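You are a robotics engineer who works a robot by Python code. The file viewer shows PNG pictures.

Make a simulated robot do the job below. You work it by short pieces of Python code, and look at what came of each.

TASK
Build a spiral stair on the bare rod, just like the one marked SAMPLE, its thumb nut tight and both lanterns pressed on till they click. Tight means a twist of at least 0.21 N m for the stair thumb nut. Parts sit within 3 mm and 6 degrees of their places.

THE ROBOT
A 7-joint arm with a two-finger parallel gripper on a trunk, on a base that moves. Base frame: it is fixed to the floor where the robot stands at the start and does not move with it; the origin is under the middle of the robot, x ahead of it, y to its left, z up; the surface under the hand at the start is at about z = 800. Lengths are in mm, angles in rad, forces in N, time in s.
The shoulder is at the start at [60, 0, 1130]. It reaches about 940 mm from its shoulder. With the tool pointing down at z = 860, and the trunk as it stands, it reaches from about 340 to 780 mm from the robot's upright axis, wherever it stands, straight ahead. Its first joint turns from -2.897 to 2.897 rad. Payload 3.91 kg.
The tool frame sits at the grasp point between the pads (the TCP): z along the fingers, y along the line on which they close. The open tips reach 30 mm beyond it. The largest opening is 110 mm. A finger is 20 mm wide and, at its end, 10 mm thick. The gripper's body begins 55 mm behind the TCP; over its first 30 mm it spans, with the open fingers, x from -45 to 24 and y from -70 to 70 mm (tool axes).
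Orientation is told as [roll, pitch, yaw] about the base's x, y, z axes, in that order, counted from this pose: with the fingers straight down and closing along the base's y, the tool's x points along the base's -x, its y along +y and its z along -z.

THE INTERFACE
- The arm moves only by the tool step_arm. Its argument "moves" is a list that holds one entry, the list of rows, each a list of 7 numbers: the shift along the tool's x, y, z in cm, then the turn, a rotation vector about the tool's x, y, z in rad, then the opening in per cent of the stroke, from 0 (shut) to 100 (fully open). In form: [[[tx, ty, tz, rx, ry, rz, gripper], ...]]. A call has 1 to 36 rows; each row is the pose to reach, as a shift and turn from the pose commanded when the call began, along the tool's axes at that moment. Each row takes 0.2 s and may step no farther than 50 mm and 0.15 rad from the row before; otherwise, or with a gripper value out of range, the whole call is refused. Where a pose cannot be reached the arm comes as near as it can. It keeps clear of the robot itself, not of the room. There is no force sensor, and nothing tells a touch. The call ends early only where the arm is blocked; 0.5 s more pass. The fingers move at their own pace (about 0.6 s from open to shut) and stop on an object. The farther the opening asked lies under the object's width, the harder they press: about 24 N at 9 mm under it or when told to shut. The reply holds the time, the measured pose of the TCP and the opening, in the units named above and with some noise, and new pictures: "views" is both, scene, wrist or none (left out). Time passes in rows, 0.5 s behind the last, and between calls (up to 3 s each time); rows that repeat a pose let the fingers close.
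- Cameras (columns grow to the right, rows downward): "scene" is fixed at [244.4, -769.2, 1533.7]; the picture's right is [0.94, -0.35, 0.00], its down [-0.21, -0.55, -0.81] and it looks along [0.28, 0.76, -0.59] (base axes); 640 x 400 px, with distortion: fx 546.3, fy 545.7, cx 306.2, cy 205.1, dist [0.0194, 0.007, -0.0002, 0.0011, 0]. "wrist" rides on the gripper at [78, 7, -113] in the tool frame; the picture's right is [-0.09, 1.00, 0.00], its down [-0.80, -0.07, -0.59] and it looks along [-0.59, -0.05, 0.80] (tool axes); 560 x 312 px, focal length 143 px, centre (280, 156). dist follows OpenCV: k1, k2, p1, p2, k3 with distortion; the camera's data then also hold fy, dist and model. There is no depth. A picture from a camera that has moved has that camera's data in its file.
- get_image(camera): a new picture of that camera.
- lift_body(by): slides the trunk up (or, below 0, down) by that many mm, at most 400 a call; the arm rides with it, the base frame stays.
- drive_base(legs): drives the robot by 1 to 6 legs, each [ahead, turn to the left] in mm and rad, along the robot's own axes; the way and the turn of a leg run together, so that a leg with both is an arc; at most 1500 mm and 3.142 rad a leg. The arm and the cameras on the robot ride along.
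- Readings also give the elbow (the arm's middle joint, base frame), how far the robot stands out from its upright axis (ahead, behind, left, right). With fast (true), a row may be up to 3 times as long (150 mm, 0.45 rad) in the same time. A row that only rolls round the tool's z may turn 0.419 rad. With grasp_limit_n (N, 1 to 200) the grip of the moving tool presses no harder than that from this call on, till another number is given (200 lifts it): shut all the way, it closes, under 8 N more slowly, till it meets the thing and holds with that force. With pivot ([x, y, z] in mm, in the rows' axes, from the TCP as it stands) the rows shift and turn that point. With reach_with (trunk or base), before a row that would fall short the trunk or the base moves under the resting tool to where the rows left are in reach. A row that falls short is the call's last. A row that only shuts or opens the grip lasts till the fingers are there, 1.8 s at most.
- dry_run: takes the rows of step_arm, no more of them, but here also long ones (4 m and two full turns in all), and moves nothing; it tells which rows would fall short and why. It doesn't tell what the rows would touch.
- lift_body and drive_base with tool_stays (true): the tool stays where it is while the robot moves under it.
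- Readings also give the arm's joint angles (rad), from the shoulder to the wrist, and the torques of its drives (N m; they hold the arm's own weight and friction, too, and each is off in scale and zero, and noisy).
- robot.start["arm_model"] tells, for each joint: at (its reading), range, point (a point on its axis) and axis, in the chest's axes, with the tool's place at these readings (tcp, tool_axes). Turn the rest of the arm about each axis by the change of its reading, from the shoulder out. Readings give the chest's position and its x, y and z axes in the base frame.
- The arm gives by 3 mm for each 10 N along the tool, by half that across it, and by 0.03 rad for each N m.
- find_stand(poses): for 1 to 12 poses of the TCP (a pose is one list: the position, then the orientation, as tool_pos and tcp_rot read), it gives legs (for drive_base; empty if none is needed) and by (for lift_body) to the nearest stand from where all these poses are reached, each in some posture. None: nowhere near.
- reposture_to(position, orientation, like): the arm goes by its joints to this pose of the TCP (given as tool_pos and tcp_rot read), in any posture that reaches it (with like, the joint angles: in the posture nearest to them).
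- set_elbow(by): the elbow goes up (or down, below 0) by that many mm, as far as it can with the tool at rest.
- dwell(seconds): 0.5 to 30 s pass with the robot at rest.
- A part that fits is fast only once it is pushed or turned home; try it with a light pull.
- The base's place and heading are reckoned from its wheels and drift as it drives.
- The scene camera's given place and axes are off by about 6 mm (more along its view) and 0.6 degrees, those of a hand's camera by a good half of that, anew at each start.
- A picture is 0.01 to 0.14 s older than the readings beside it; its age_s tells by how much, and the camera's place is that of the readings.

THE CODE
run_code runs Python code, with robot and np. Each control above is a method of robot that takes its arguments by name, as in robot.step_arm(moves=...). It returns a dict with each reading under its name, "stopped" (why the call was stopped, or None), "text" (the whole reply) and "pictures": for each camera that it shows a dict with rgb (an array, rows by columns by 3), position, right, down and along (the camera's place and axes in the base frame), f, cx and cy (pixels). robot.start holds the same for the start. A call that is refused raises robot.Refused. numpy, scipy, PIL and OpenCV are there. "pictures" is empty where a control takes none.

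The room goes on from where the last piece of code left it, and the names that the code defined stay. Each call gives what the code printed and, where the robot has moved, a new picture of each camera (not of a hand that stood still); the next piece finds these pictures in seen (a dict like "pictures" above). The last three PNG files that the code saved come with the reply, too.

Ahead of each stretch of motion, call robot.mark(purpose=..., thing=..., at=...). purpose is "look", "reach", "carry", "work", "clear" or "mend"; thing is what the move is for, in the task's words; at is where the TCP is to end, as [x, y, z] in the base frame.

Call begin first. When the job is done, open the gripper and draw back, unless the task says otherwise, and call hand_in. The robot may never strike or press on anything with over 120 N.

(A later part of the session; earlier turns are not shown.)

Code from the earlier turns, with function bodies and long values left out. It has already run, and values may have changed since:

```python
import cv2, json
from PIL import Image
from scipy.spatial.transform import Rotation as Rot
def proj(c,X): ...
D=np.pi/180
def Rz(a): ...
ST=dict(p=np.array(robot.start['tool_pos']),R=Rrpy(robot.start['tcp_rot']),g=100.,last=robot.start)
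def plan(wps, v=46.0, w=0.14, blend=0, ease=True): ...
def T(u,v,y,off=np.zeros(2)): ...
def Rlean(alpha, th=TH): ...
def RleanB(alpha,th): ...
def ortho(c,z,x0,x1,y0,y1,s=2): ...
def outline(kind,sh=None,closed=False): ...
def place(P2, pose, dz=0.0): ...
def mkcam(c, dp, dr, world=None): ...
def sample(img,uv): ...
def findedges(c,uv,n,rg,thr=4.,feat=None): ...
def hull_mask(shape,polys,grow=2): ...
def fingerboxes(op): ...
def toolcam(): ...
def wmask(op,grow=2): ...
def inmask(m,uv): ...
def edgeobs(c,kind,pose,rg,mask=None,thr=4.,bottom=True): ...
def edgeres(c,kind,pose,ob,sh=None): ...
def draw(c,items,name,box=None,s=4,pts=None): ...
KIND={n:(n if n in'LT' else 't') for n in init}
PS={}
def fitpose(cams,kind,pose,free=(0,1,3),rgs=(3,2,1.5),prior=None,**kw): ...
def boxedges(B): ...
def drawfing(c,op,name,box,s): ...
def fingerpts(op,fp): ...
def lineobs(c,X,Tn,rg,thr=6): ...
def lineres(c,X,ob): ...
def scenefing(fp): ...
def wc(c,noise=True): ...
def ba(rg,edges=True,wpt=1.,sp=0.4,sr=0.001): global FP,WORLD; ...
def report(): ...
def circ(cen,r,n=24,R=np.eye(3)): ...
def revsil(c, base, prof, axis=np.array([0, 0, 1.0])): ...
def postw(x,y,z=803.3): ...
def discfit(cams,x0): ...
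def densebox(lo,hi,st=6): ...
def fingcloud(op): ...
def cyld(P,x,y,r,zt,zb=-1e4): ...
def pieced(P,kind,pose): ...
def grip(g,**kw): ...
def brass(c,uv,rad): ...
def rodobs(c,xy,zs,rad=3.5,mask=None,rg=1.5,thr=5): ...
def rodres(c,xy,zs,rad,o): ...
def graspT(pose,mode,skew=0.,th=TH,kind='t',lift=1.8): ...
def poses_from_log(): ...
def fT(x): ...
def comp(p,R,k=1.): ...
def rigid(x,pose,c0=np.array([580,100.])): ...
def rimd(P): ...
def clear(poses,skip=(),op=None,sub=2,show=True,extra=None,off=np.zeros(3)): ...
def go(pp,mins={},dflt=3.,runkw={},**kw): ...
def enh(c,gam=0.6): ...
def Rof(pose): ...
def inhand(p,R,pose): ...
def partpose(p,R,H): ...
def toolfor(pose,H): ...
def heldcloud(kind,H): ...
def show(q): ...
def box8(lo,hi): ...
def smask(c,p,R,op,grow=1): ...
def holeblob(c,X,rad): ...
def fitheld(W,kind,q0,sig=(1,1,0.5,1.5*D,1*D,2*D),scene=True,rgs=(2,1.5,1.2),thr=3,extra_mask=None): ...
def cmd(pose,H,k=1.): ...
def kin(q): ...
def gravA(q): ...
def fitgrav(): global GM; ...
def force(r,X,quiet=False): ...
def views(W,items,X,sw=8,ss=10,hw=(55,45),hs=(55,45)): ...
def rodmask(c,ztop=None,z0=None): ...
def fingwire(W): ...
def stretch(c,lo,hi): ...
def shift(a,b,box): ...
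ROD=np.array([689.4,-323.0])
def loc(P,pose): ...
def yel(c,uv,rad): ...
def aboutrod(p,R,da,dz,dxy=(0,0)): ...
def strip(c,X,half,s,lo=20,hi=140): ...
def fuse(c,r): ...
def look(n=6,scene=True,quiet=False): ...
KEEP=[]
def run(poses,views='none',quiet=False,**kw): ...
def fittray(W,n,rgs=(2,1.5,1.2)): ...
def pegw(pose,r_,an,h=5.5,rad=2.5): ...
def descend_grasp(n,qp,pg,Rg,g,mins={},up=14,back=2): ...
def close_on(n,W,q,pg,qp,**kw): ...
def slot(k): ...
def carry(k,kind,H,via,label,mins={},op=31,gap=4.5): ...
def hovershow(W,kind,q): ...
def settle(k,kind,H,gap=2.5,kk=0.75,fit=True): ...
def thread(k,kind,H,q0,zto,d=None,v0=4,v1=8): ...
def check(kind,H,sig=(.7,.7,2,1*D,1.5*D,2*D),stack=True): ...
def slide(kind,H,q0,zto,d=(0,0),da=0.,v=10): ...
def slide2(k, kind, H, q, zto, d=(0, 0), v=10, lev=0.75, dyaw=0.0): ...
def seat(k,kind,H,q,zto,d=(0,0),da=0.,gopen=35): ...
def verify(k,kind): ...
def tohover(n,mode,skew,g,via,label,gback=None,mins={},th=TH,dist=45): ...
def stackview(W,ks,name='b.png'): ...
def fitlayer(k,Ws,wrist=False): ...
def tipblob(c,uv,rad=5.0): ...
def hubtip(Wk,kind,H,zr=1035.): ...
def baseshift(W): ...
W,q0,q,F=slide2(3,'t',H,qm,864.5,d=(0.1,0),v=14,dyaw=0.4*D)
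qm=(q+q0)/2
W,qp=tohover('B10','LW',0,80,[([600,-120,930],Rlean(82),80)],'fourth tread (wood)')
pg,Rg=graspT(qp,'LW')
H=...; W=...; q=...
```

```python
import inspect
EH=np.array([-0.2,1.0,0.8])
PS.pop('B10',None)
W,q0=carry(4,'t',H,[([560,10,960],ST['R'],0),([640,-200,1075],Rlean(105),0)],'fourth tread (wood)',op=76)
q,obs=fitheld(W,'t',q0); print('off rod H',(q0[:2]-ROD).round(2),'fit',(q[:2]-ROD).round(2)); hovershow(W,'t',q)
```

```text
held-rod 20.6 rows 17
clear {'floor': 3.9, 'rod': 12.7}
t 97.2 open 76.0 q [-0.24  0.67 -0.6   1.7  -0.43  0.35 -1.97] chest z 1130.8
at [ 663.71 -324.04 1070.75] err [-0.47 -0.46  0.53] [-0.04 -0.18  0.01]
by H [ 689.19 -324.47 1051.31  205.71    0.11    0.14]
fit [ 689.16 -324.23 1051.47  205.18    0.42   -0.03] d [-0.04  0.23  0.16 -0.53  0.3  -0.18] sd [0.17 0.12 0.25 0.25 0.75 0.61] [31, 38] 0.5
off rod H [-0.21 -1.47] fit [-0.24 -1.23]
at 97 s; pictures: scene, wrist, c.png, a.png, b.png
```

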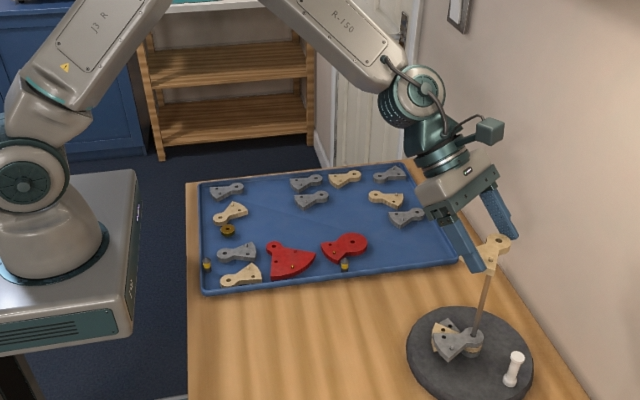

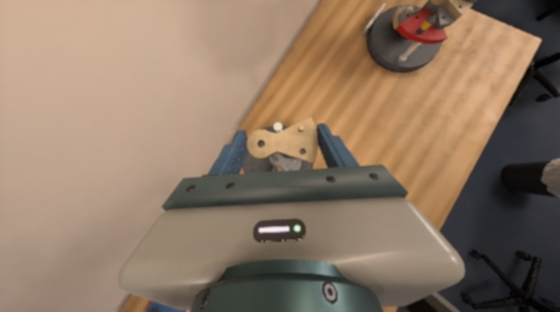

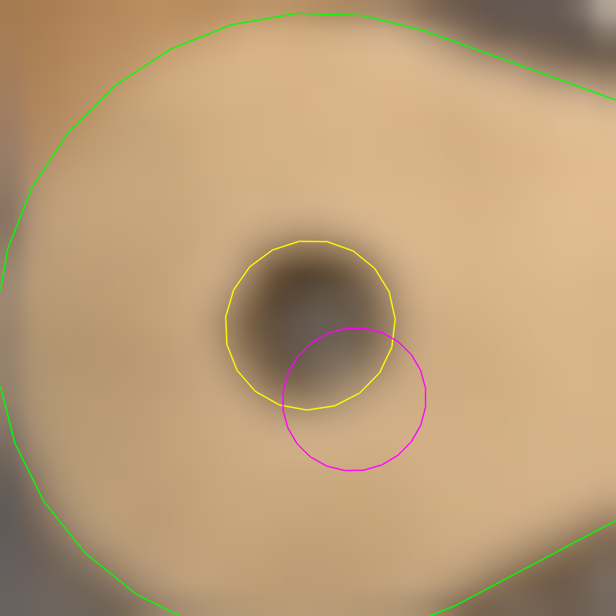

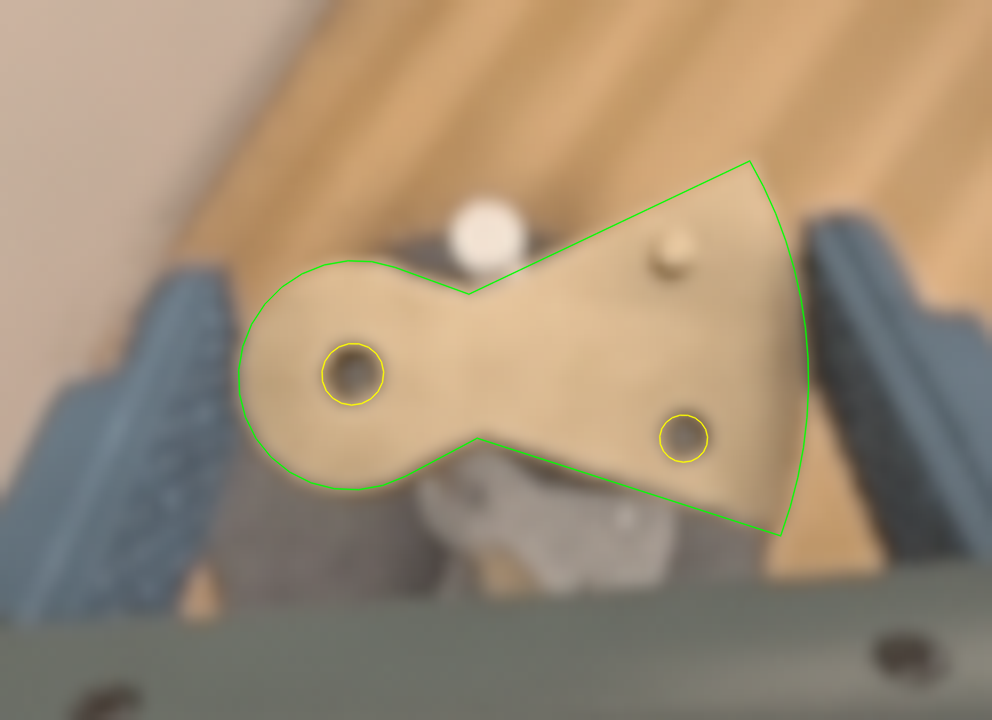

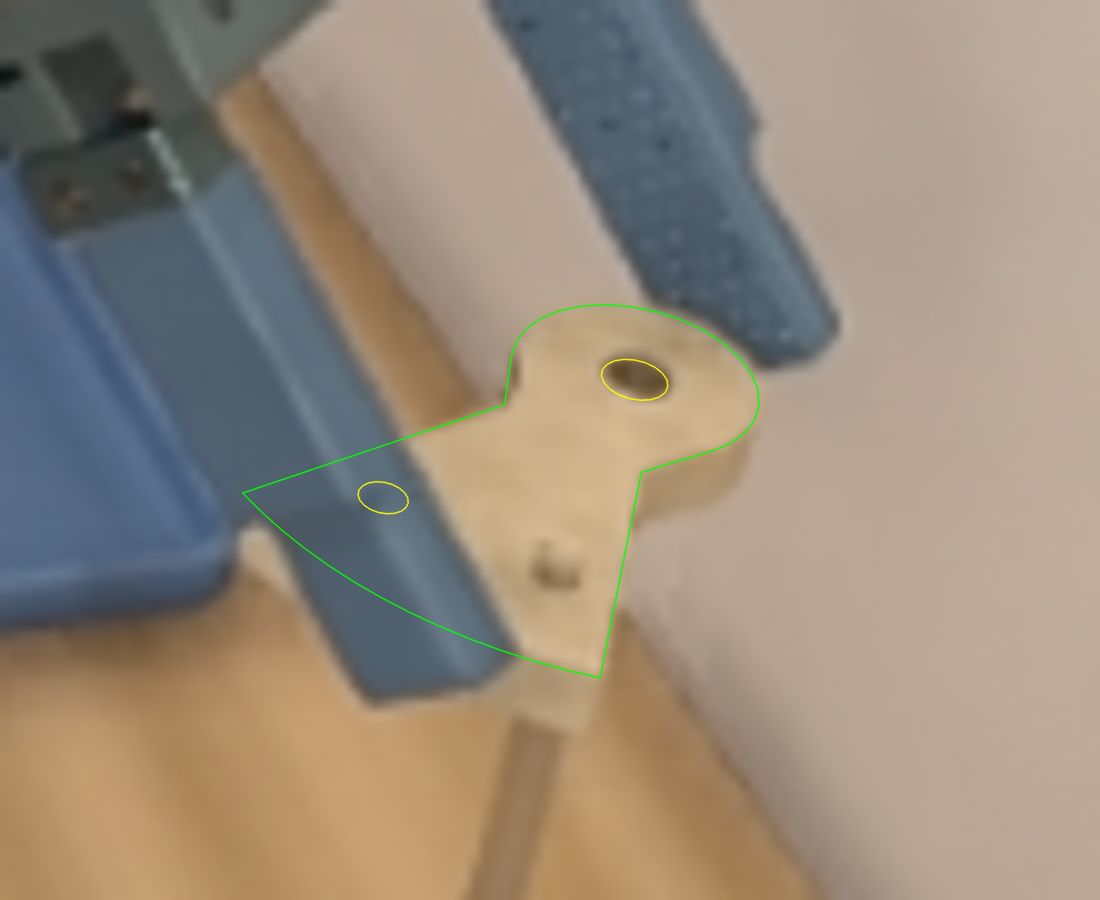

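```python
W,q0,q,F=thread(4,'t',H,q0,1034.,d=(0.22,1.35),v0=4,v1=6)
e=hubtip(W,'t',H,1036.); hovershow(W,'t',q)
```

```text
clear {'rod': 11.2}
t 99.5 open 76.0 q [-0.25  0.71 -0.62  1.71 -0.43  0.32 -1.94] chest z 1130.8
at [ 664.4  -321.97 1053.18] err [0.   0.26 0.28] [-0.11 -0.19 -0.05]
by H [ 689.89 -322.45 1033.75  205.65    0.19    0.13] off rod [0.49 0.55]
F on hand [-0.1 -2.2 -0.5] dtau [-1.78  0.46  0.71 -0.39  0.08 -0.03  0.02]
fit [ 689.76 -322.17 1034.03  205.05    0.96   -0.29] d [-0.13  0.28  0.28 -0.6   0.77 -0.41] sd [0.16 0.12 0.28 0.24 0.89 0.62] [32, 41] 0.53
hub-tip [ 0.3  -0.76] rad 3.86 its lateral 0.75 scene lateral -0.53 40
at 100 s; pictures: scene, wrist, c.png, a.png, b.png
```

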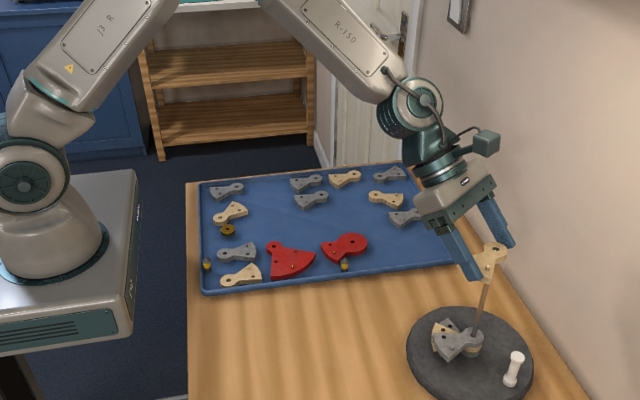

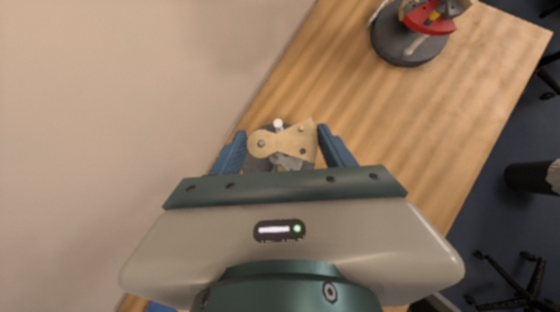

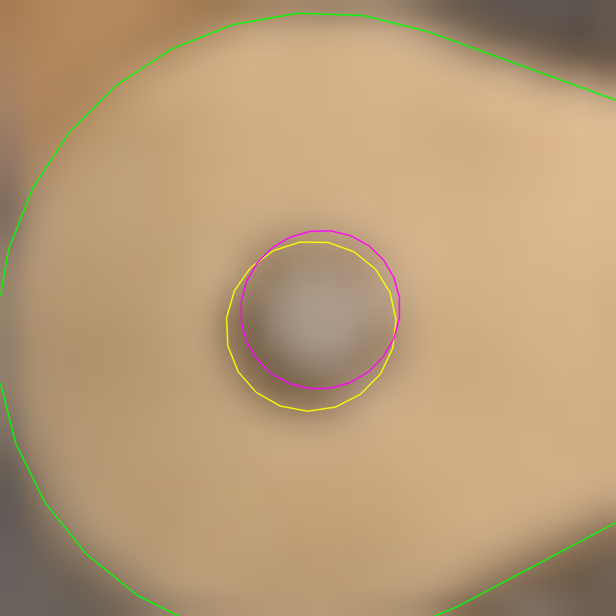

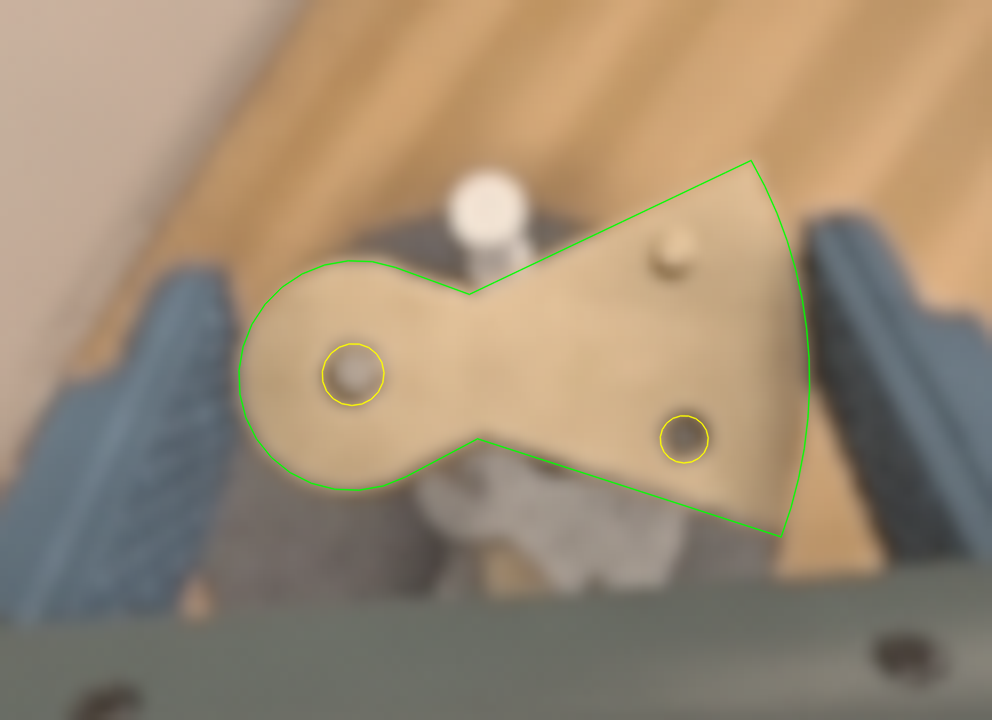

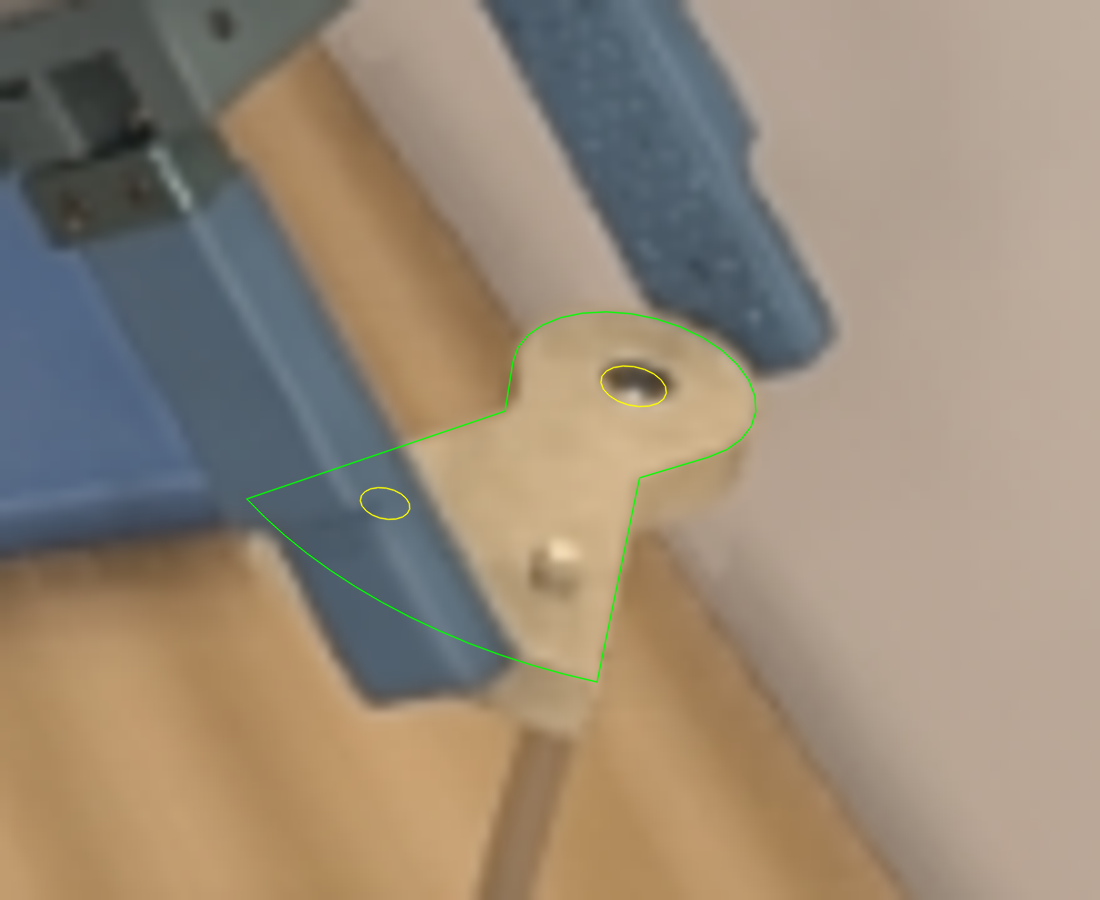

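```python
def past(kind,H,q0,e,zto=1021.):
    dz=zto-q0[2]; d=-np.array(e)
    pp=plan([(ST['p']+np.r_[d,dz*0.55],ST['R'],0,5),(ST['p']+np.r_[d,dz],ST['R'],0,2.5)],blend=0.7)
    r=go(pp,op=ST['last']['opening'],off=ST['err']); return check(kind,H)
W,q0,q,F=past('t',H,q0,(0.2,0.65)); hovershow(W,'t',q)
```

```text
clear {'rod': 11.4}
t 101.0 open 76.0 q [-0.26  0.73 -0.64  1.71 -0.39  0.29 -1.96] chest z 1129.4
at [ 664.66 -322.15 1043.37] err [0.46 0.72 3.22] [-0.08 -0.41 -0.01]
by H [ 690.22 -322.61 1024.04  205.69    0.25    0.34] off rod [0.82 0.39]
F on hand [-0.2 -2.   6. ] dtau [-1.12  3.2   2.59  2.04  0.32  0.33 -0.12]
fit [ 690.1  -322.35 1024.33  204.83    1.41   -0.27] d [-0.13  0.26  0.29 -0.86  1.16 -0.61] sd [0.17 0.12 0.31 0.24 0.93 0.65] [31, 41] 0.57
at 101 s; pictures: scene, wrist, c.png, a.png, b.png
```

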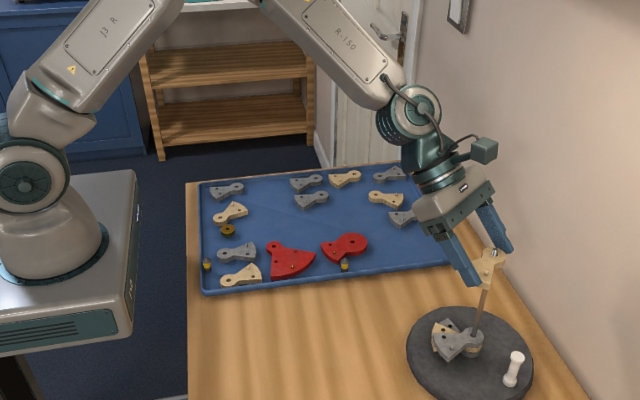

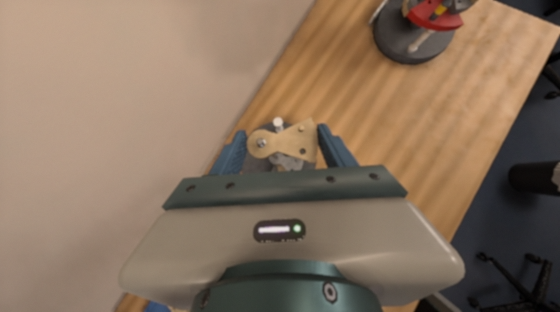

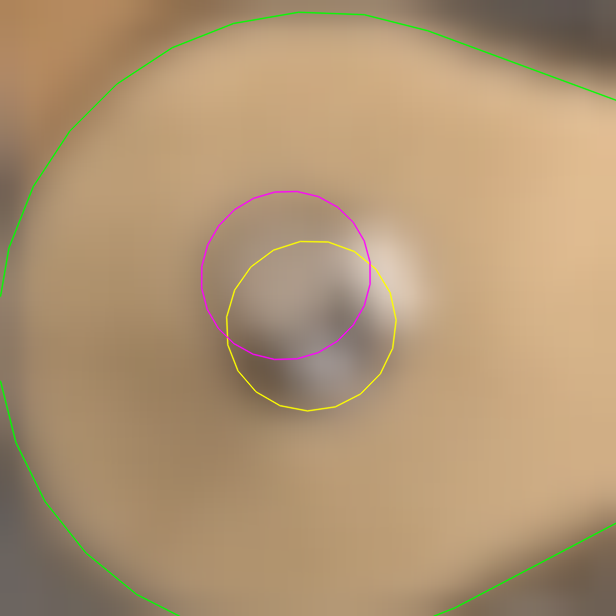

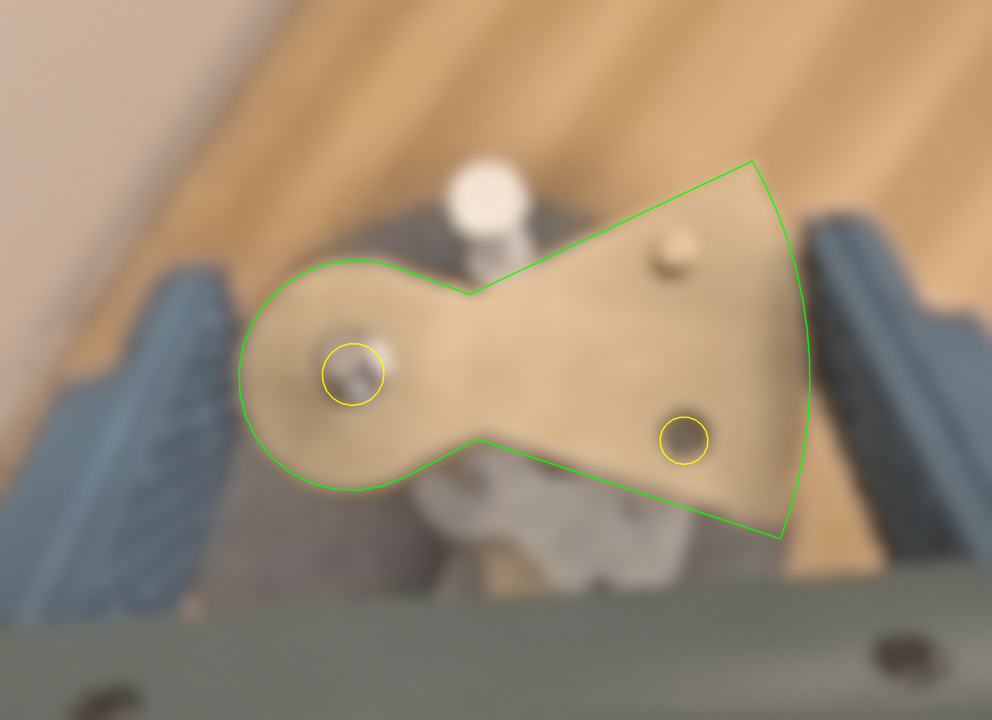

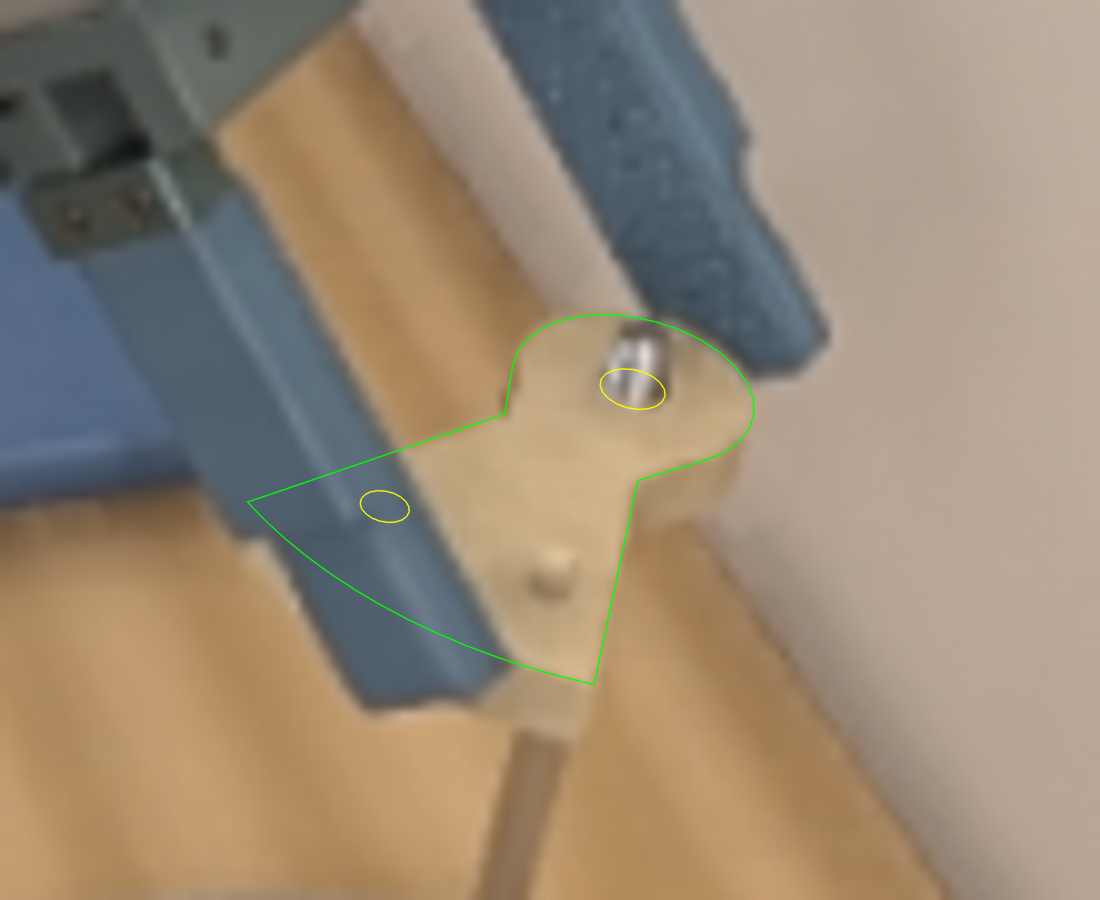

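```python
pA=ST['p'].copy(); u=np.array([-0.84,-0.54,0])
r=run(plan([(pA+3.6*u,ST['R'],0,1.5)],blend=0.5))
W,q0,q,F=check('t',H); hovershow(W,'t',q)
```

```text
t 101.9 open 76.0 q [-0.26  0.73 -0.64  1.72 -0.39  0.28 -1.96] chest z 1128.6
at [ 664.5  -321.94 1043.04] err [3.34 2.88 2.89] [-0.04 -0.65  0.14]
by H [ 690.15 -322.31 1023.82  205.84    0.32    0.57] off rod [0.75 0.69]
F on hand [ 4.5 -1.7  4.4] dtau [ 0.81  2.58  1.22  3.14  0.04  1.24 -0.19]
fit [ 689.92 -322.1  1024.07  205.12    1.56    0.07] d [-0.24  0.22  0.25 -0.72  1.23 -0.5 ] sd [0.17 0.12 0.31 0.24 0.9  0.64] [30, 39] 0.51
at 102 s; pictures: scene, wrist, c.png, a.png, b.png
```

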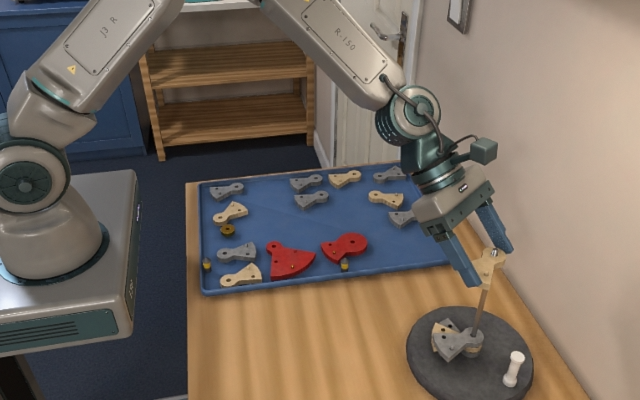

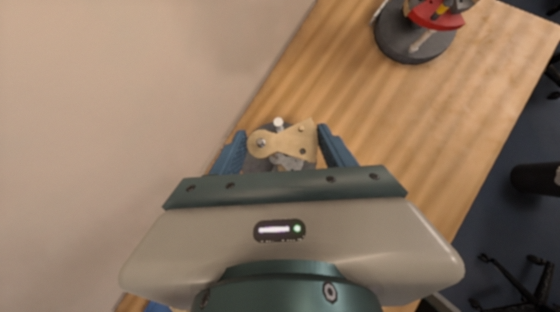

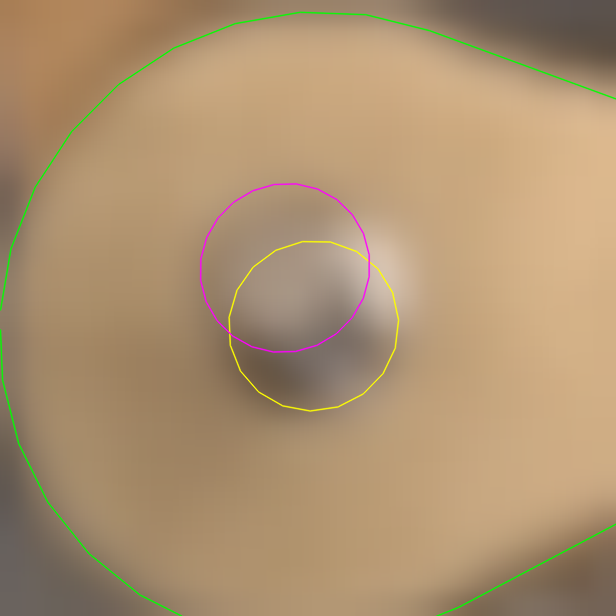

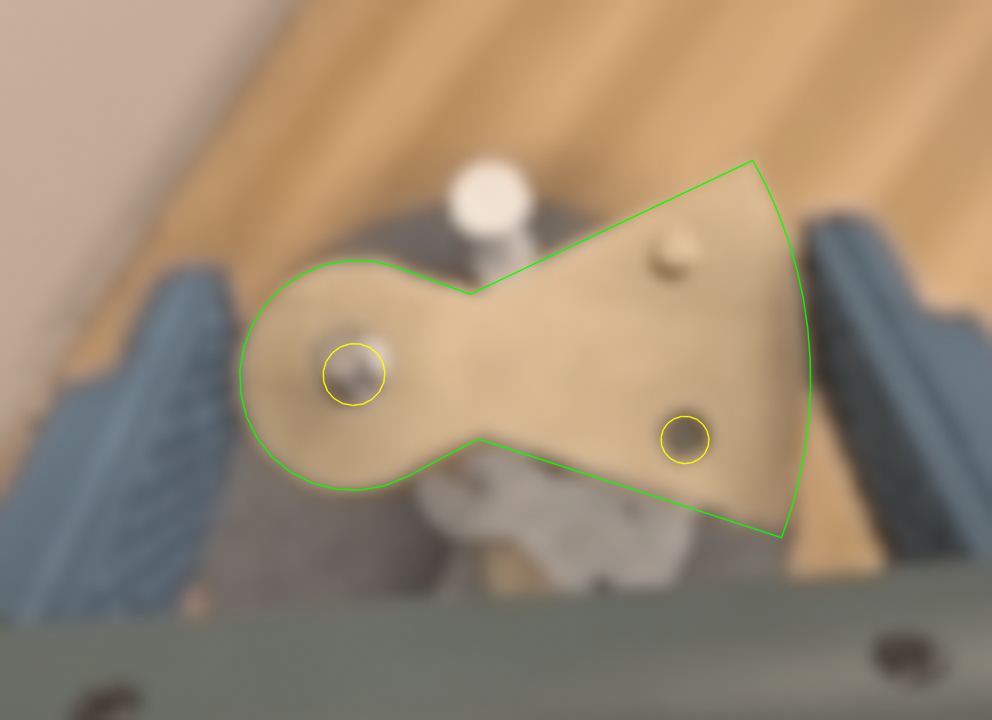

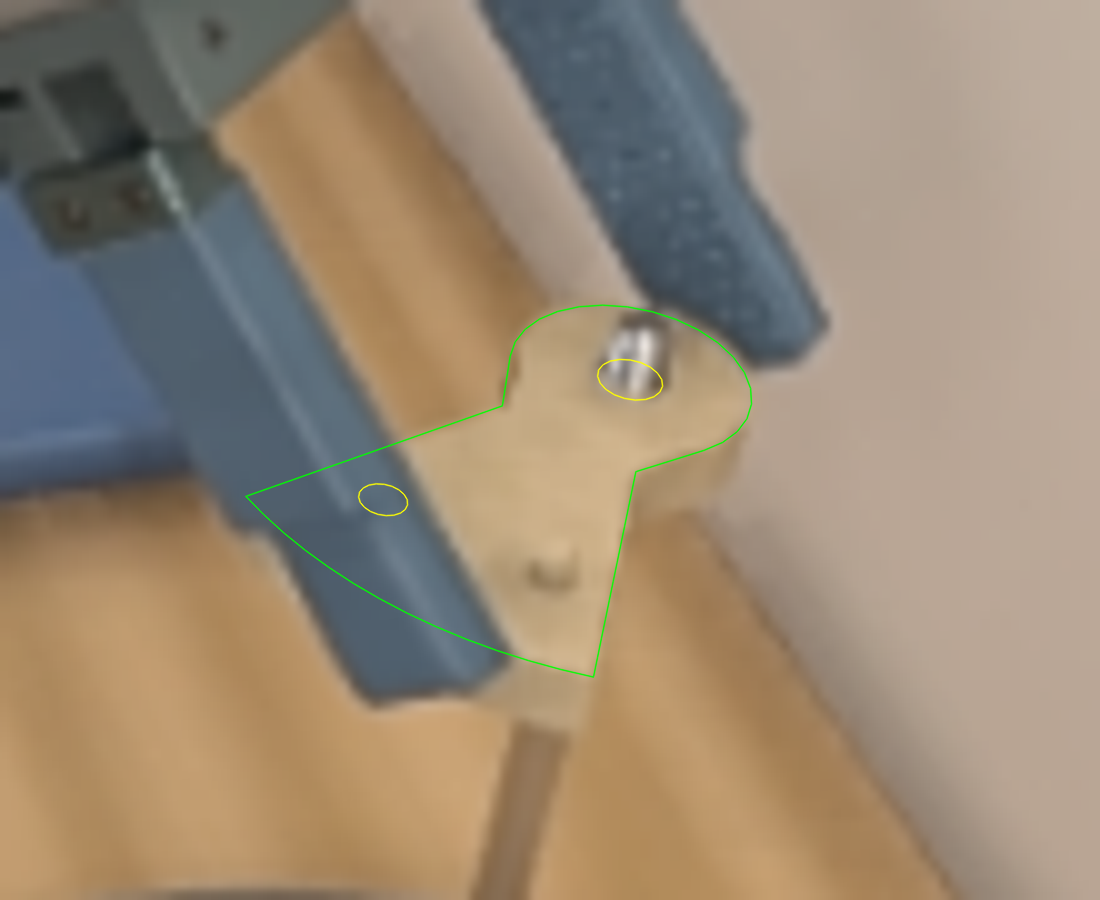

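```python
r=run(plan([(ST['p']+[0.0,-1.6,0.9],ST['R'],0,1.0)],blend=0.5))
W,q0,q,F=check('t',H); hovershow(W,'t',q)
```

```text
t 102.8 open 76.0 q [-0.26  0.72 -0.63  1.72 -0.39  0.28 -1.97] chest z 1128.5
at [ 662.87 -321.84 1043.19] err [1.7  4.58 2.14] [ 0.08 -0.41  0.25]
by H [ 688.43 -322.13 1023.86  205.95    0.1     0.4 ] off rod [-0.97  0.87]
F on hand [2.9 1.2 2.8] dtau [ 1.97  1.53 -0.38  1.85 -0.03  0.85 -0.12]
fit [ 688.38 -322.09 1023.82  205.48    0.6     0.44] d [-0.05  0.04 -0.04 -0.47  0.5   0.04] sd [0.17 0.12 0.29 0.25 0.92 0.67] [32, 39] 0.58
at 103 s; pictures: scene, wrist, c.png, a.png, b.png
```

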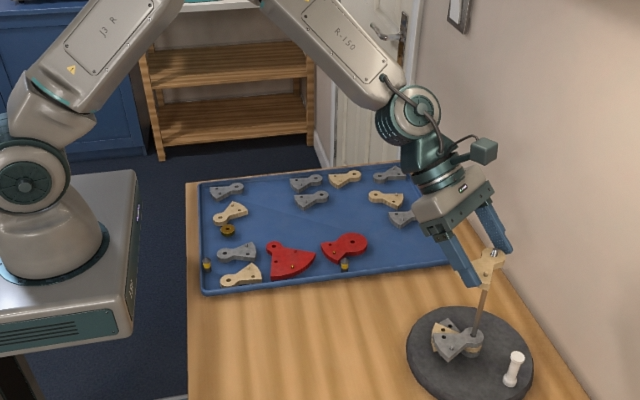

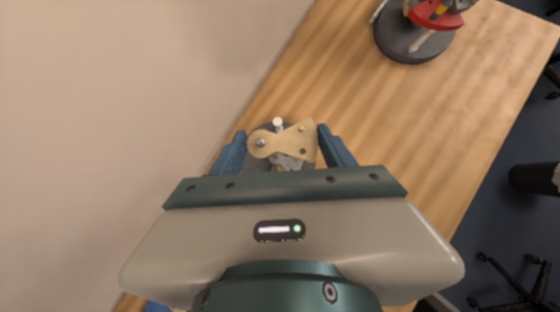

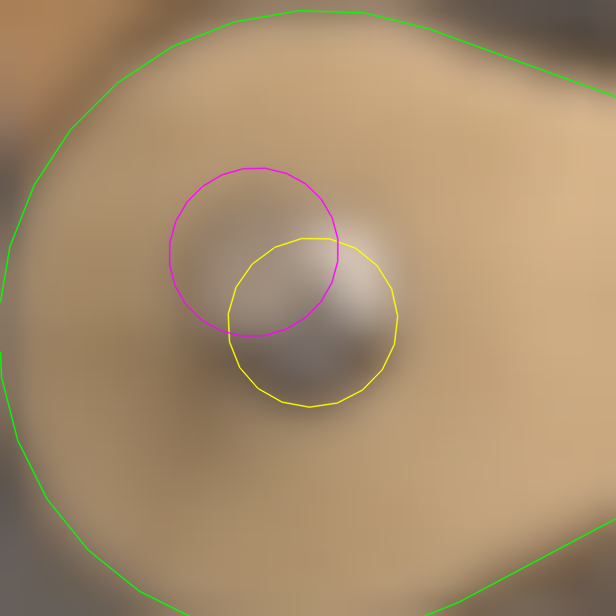

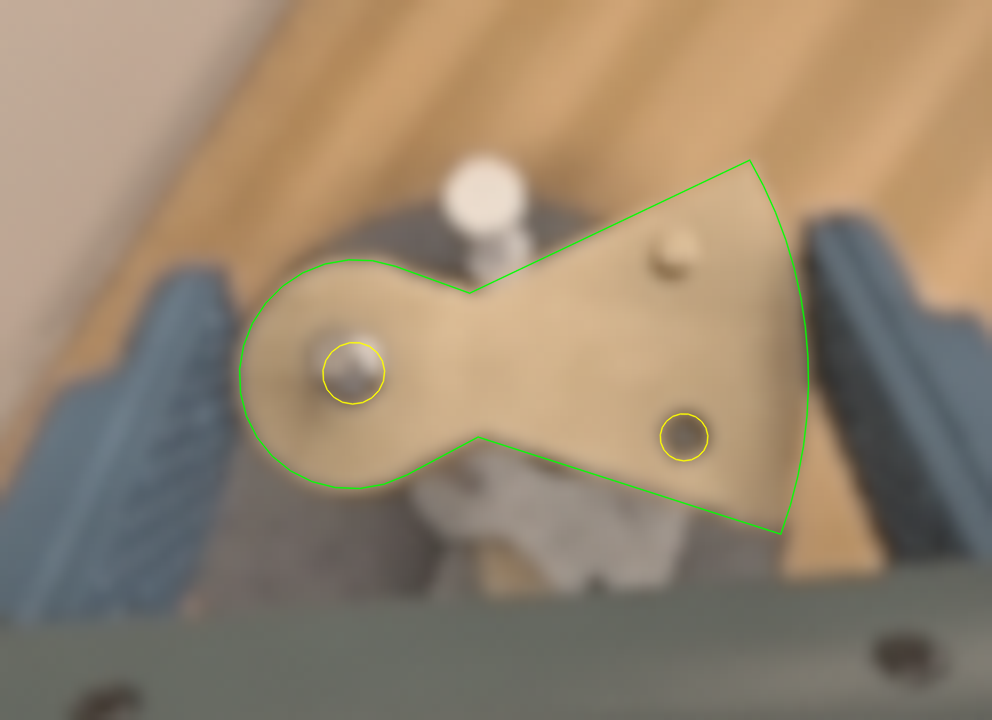

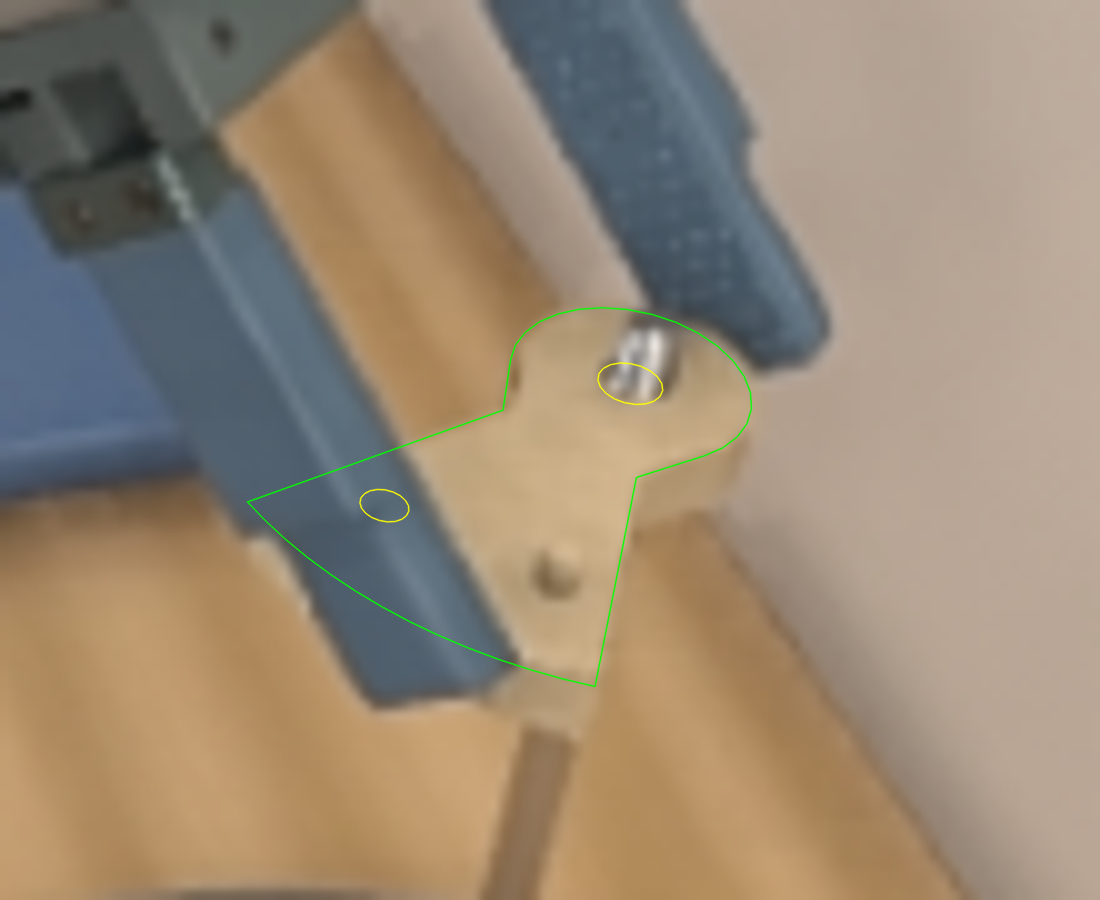

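```python
tiles=[]
for Wk in KEEP[-5:]:
    cw=wc(Wk); qq=partpose(Wk['p'],Wk['R'],H); u=proj(cw,qq[:3])[0]; x0,y0=int(u[0])-9,int(u[1])-10
    im=cw['rgb'][y0:y0+18,x0:x0+18].astype(float)
    ch=(im[...,0]-im[...,2])/(im[...,0]+im[...,2]); f=im[...,0]-1.2*im[...,2]
    row=[]
    for a in (im/255,np.repeat(np.clip((ch-0.0)/0.28,0,1)[...,None],3,2),np.repeat(np.clip((f+20)/70,0,1)[...,None],3,2)):
        t=cv2.resize((a*255).astype(np.uint8),None,fx=14,fy=14,interpolation=cv2.INTER_CUBIC)
        for X,col in ((circ(qq[:3],4.35),(255,255,0)),(circ(np.r_[qq[:2],1035],3),(255,0,255))):
            cv2.polylines(t,[np.round(((proj(cw,X)-[x0,y0])*14-.5)*16).astype(np.int32)],True,col,1,cv2.LINE_AA,4)
        row.append(t)
    tiles.append(np.vstack(row))
Image.fromarray(np.hstack(tiles)).save('a.png')
print(cw['position']-qq[:3])
```

```text
[-39.43203196  15.77522223 154.25008005]
at 103 s; pictures: a.png
```

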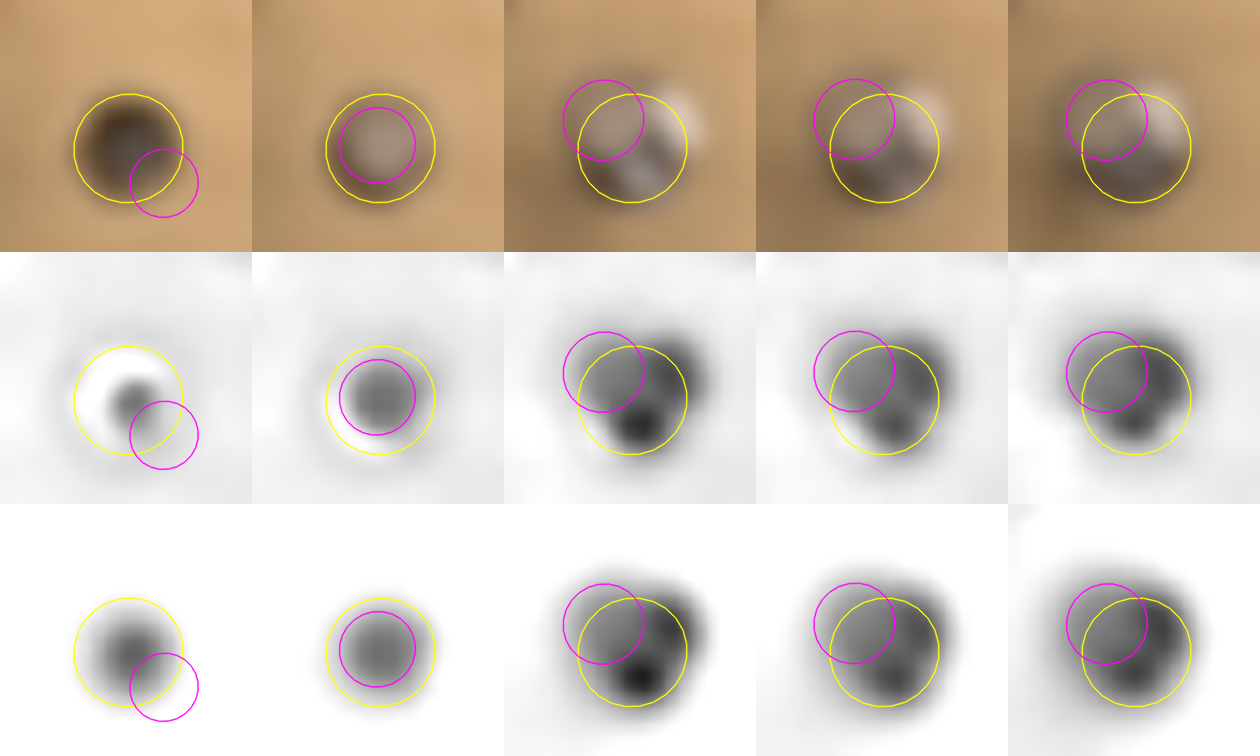

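```python
ZS=1012.
def tpose(H,yaw,b,a,th,err=np.zeros(3)):
    a=np.r_[a,0][:3]; Rp=Rot.from_rotvec(np.cross([0,0,1.],a)*th).as_matrix()@Rz(yaw); top=np.array(b)+12*Rp[:,2]
    R=Rp@H[0].T; return top-R@H[1]-err,R
a=np.array([-0.87,0.49]); yw=slot(4)[3]+0.7*D; er=np.array([0.2,0.5,0.3])
w=[(*tpose(H,yw,np.r_[ROD+0.8*a,ZS+2.5],a,2.5*D,er),0,5),(*tpose(H,yw,np.r_[ROD+1.8*a,ZS+2.5],a,5.5*D,er),0,3),(*tpose(H,yw,np.r_[ROD+1.8*a,ZS-4],a,5.5*D,er),0,2.5)]
pp=plan(w,blend=0.6); print(len(pp))
r=go(pp,op=76); W,q0,q,F=check('t',H); hovershow(W,'t',q)
print('bottom centre',(place(np.zeros((1,2)),q0)[0]-12*Rof(q0)[:,2]-np.r_[ROD,ZS]).round(2))
```

```text
6
clear {'rod': 7.6}
t 104.4 open 76.0 q [-0.38  0.78 -0.78  1.79 -0.4   0.13 -1.86] chest z 1128.6
at [ 661.27 -321.03 1040.4 ] err [1.61 0.04 3.46] [-0.17 -0.44 -0.27]
by H [ 688.37 -322.19 1023.31  206.13    4.88    3.41] off rod [-1.03  0.81]
F on hand [ 4.3 -3.8  4.7] dtau [-0.66  2.4   2.59  2.88  0.    1.03 -0.22]
fit [ 688.35 -322.14 1022.78  205.47    6.22    2.57] d [-0.02  0.05 -0.53 -0.66  1.34 -0.84] sd [0.16 0.12 0.29 0.26 0.88 0.59] [33, 34] 0.64
bottom centre [ 0.06  0.21 -0.63]
at 104 s; pictures: scene, wrist, c.png, a.png, b.png
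```

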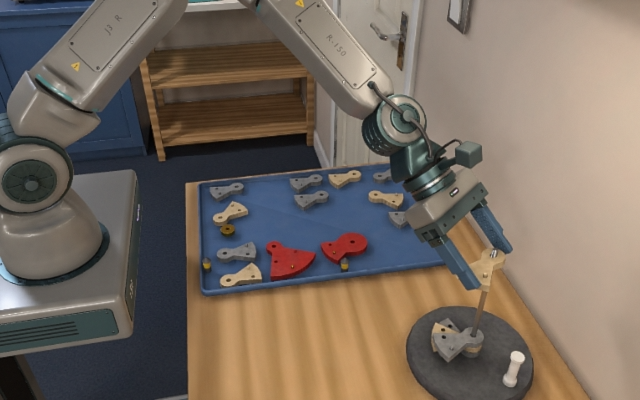

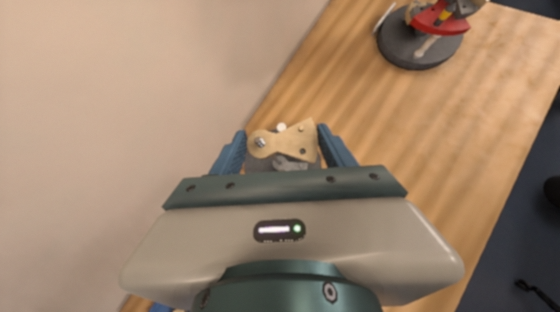

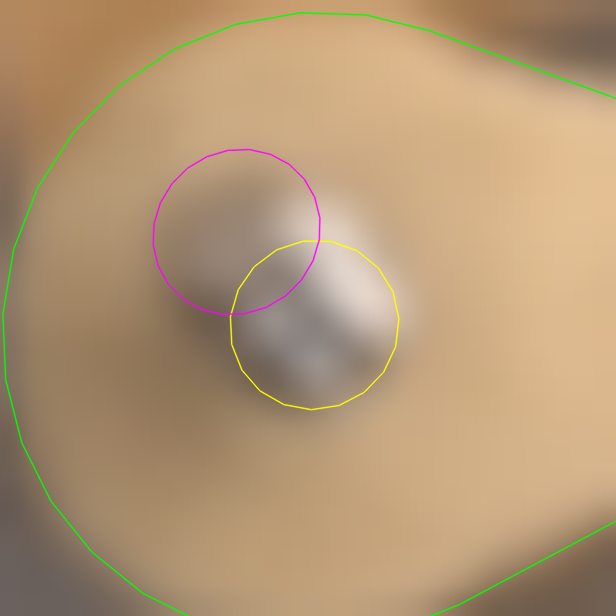

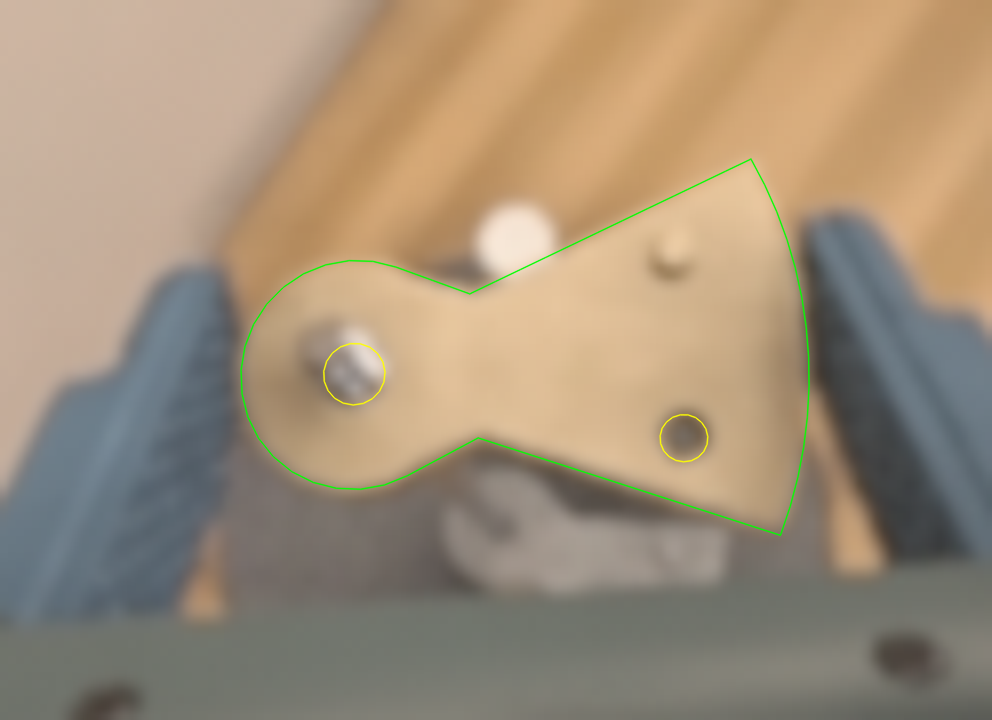

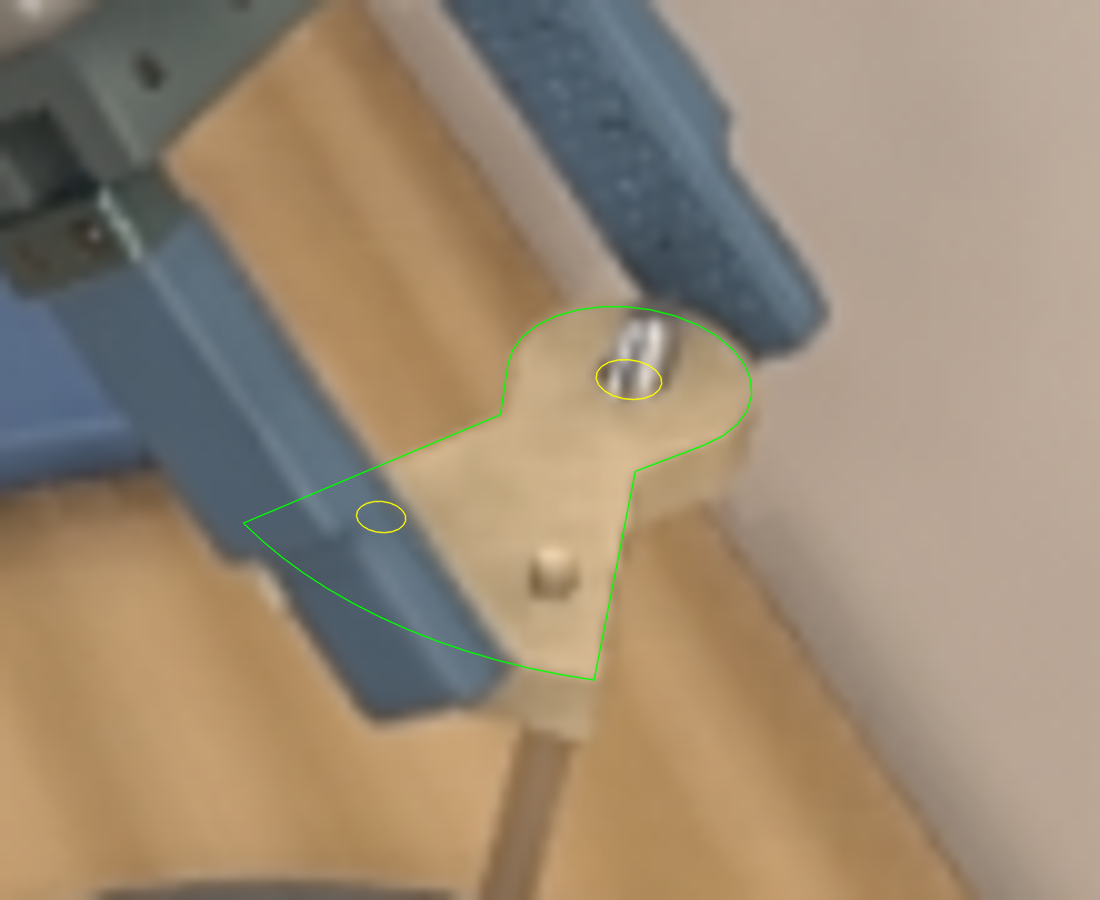

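```python
w=[(*tpose(H,yw,np.r_[ROD+0.3*a,ZS-4],a,2.5*D,er),0,1.5),(*tpose(H,yw,np.r_[ROD,ZS-5],a,0*D,er),0,1.5)]
pp=plan(w,blend=0.6,w=0.04); print(len(pp))
r=go(pp,op=76); W,q0,q,F=check('t',H); hovershow(W,'t',q)
print('bottom centre',(place(np.zeros((1,2)),q0)[0]-12*Rof(q0)[:,2]-np.r_[ROD,ZS]).round(2))
```

```text
5
clear {'rod': 8.6}
t 105.7 open 76.0 q [-0.25  0.73 -0.62  1.72 -0.42  0.28 -1.96] chest z 1128.5
at [ 664.28 -322.25 1039.32] err [0.51 1.13 1.11] [-0.06  0.2   0.23]
by H [ 689.64 -322.28 1019.72  206.63   -0.04   -0.21] off rod [0.24 0.72]
F on hand [ 0.6 -1.5  0.1] dtau [-0.55 -0.16  0.82  0.33  0.01  0.03 -0.04]
fit [ 689.57 -322.17 1019.69  205.66    1.51   -0.75] d [-0.08  0.12 -0.03 -0.97  1.55 -0.54] sd [0.16 0.11 0.31 0.24 0.92 0.67] [33, 40] 0.56
bottom centre [ 0.2   0.7  -4.28]
at 106 s; pictures: scene, wrist, c.png, a.png, b.png
```

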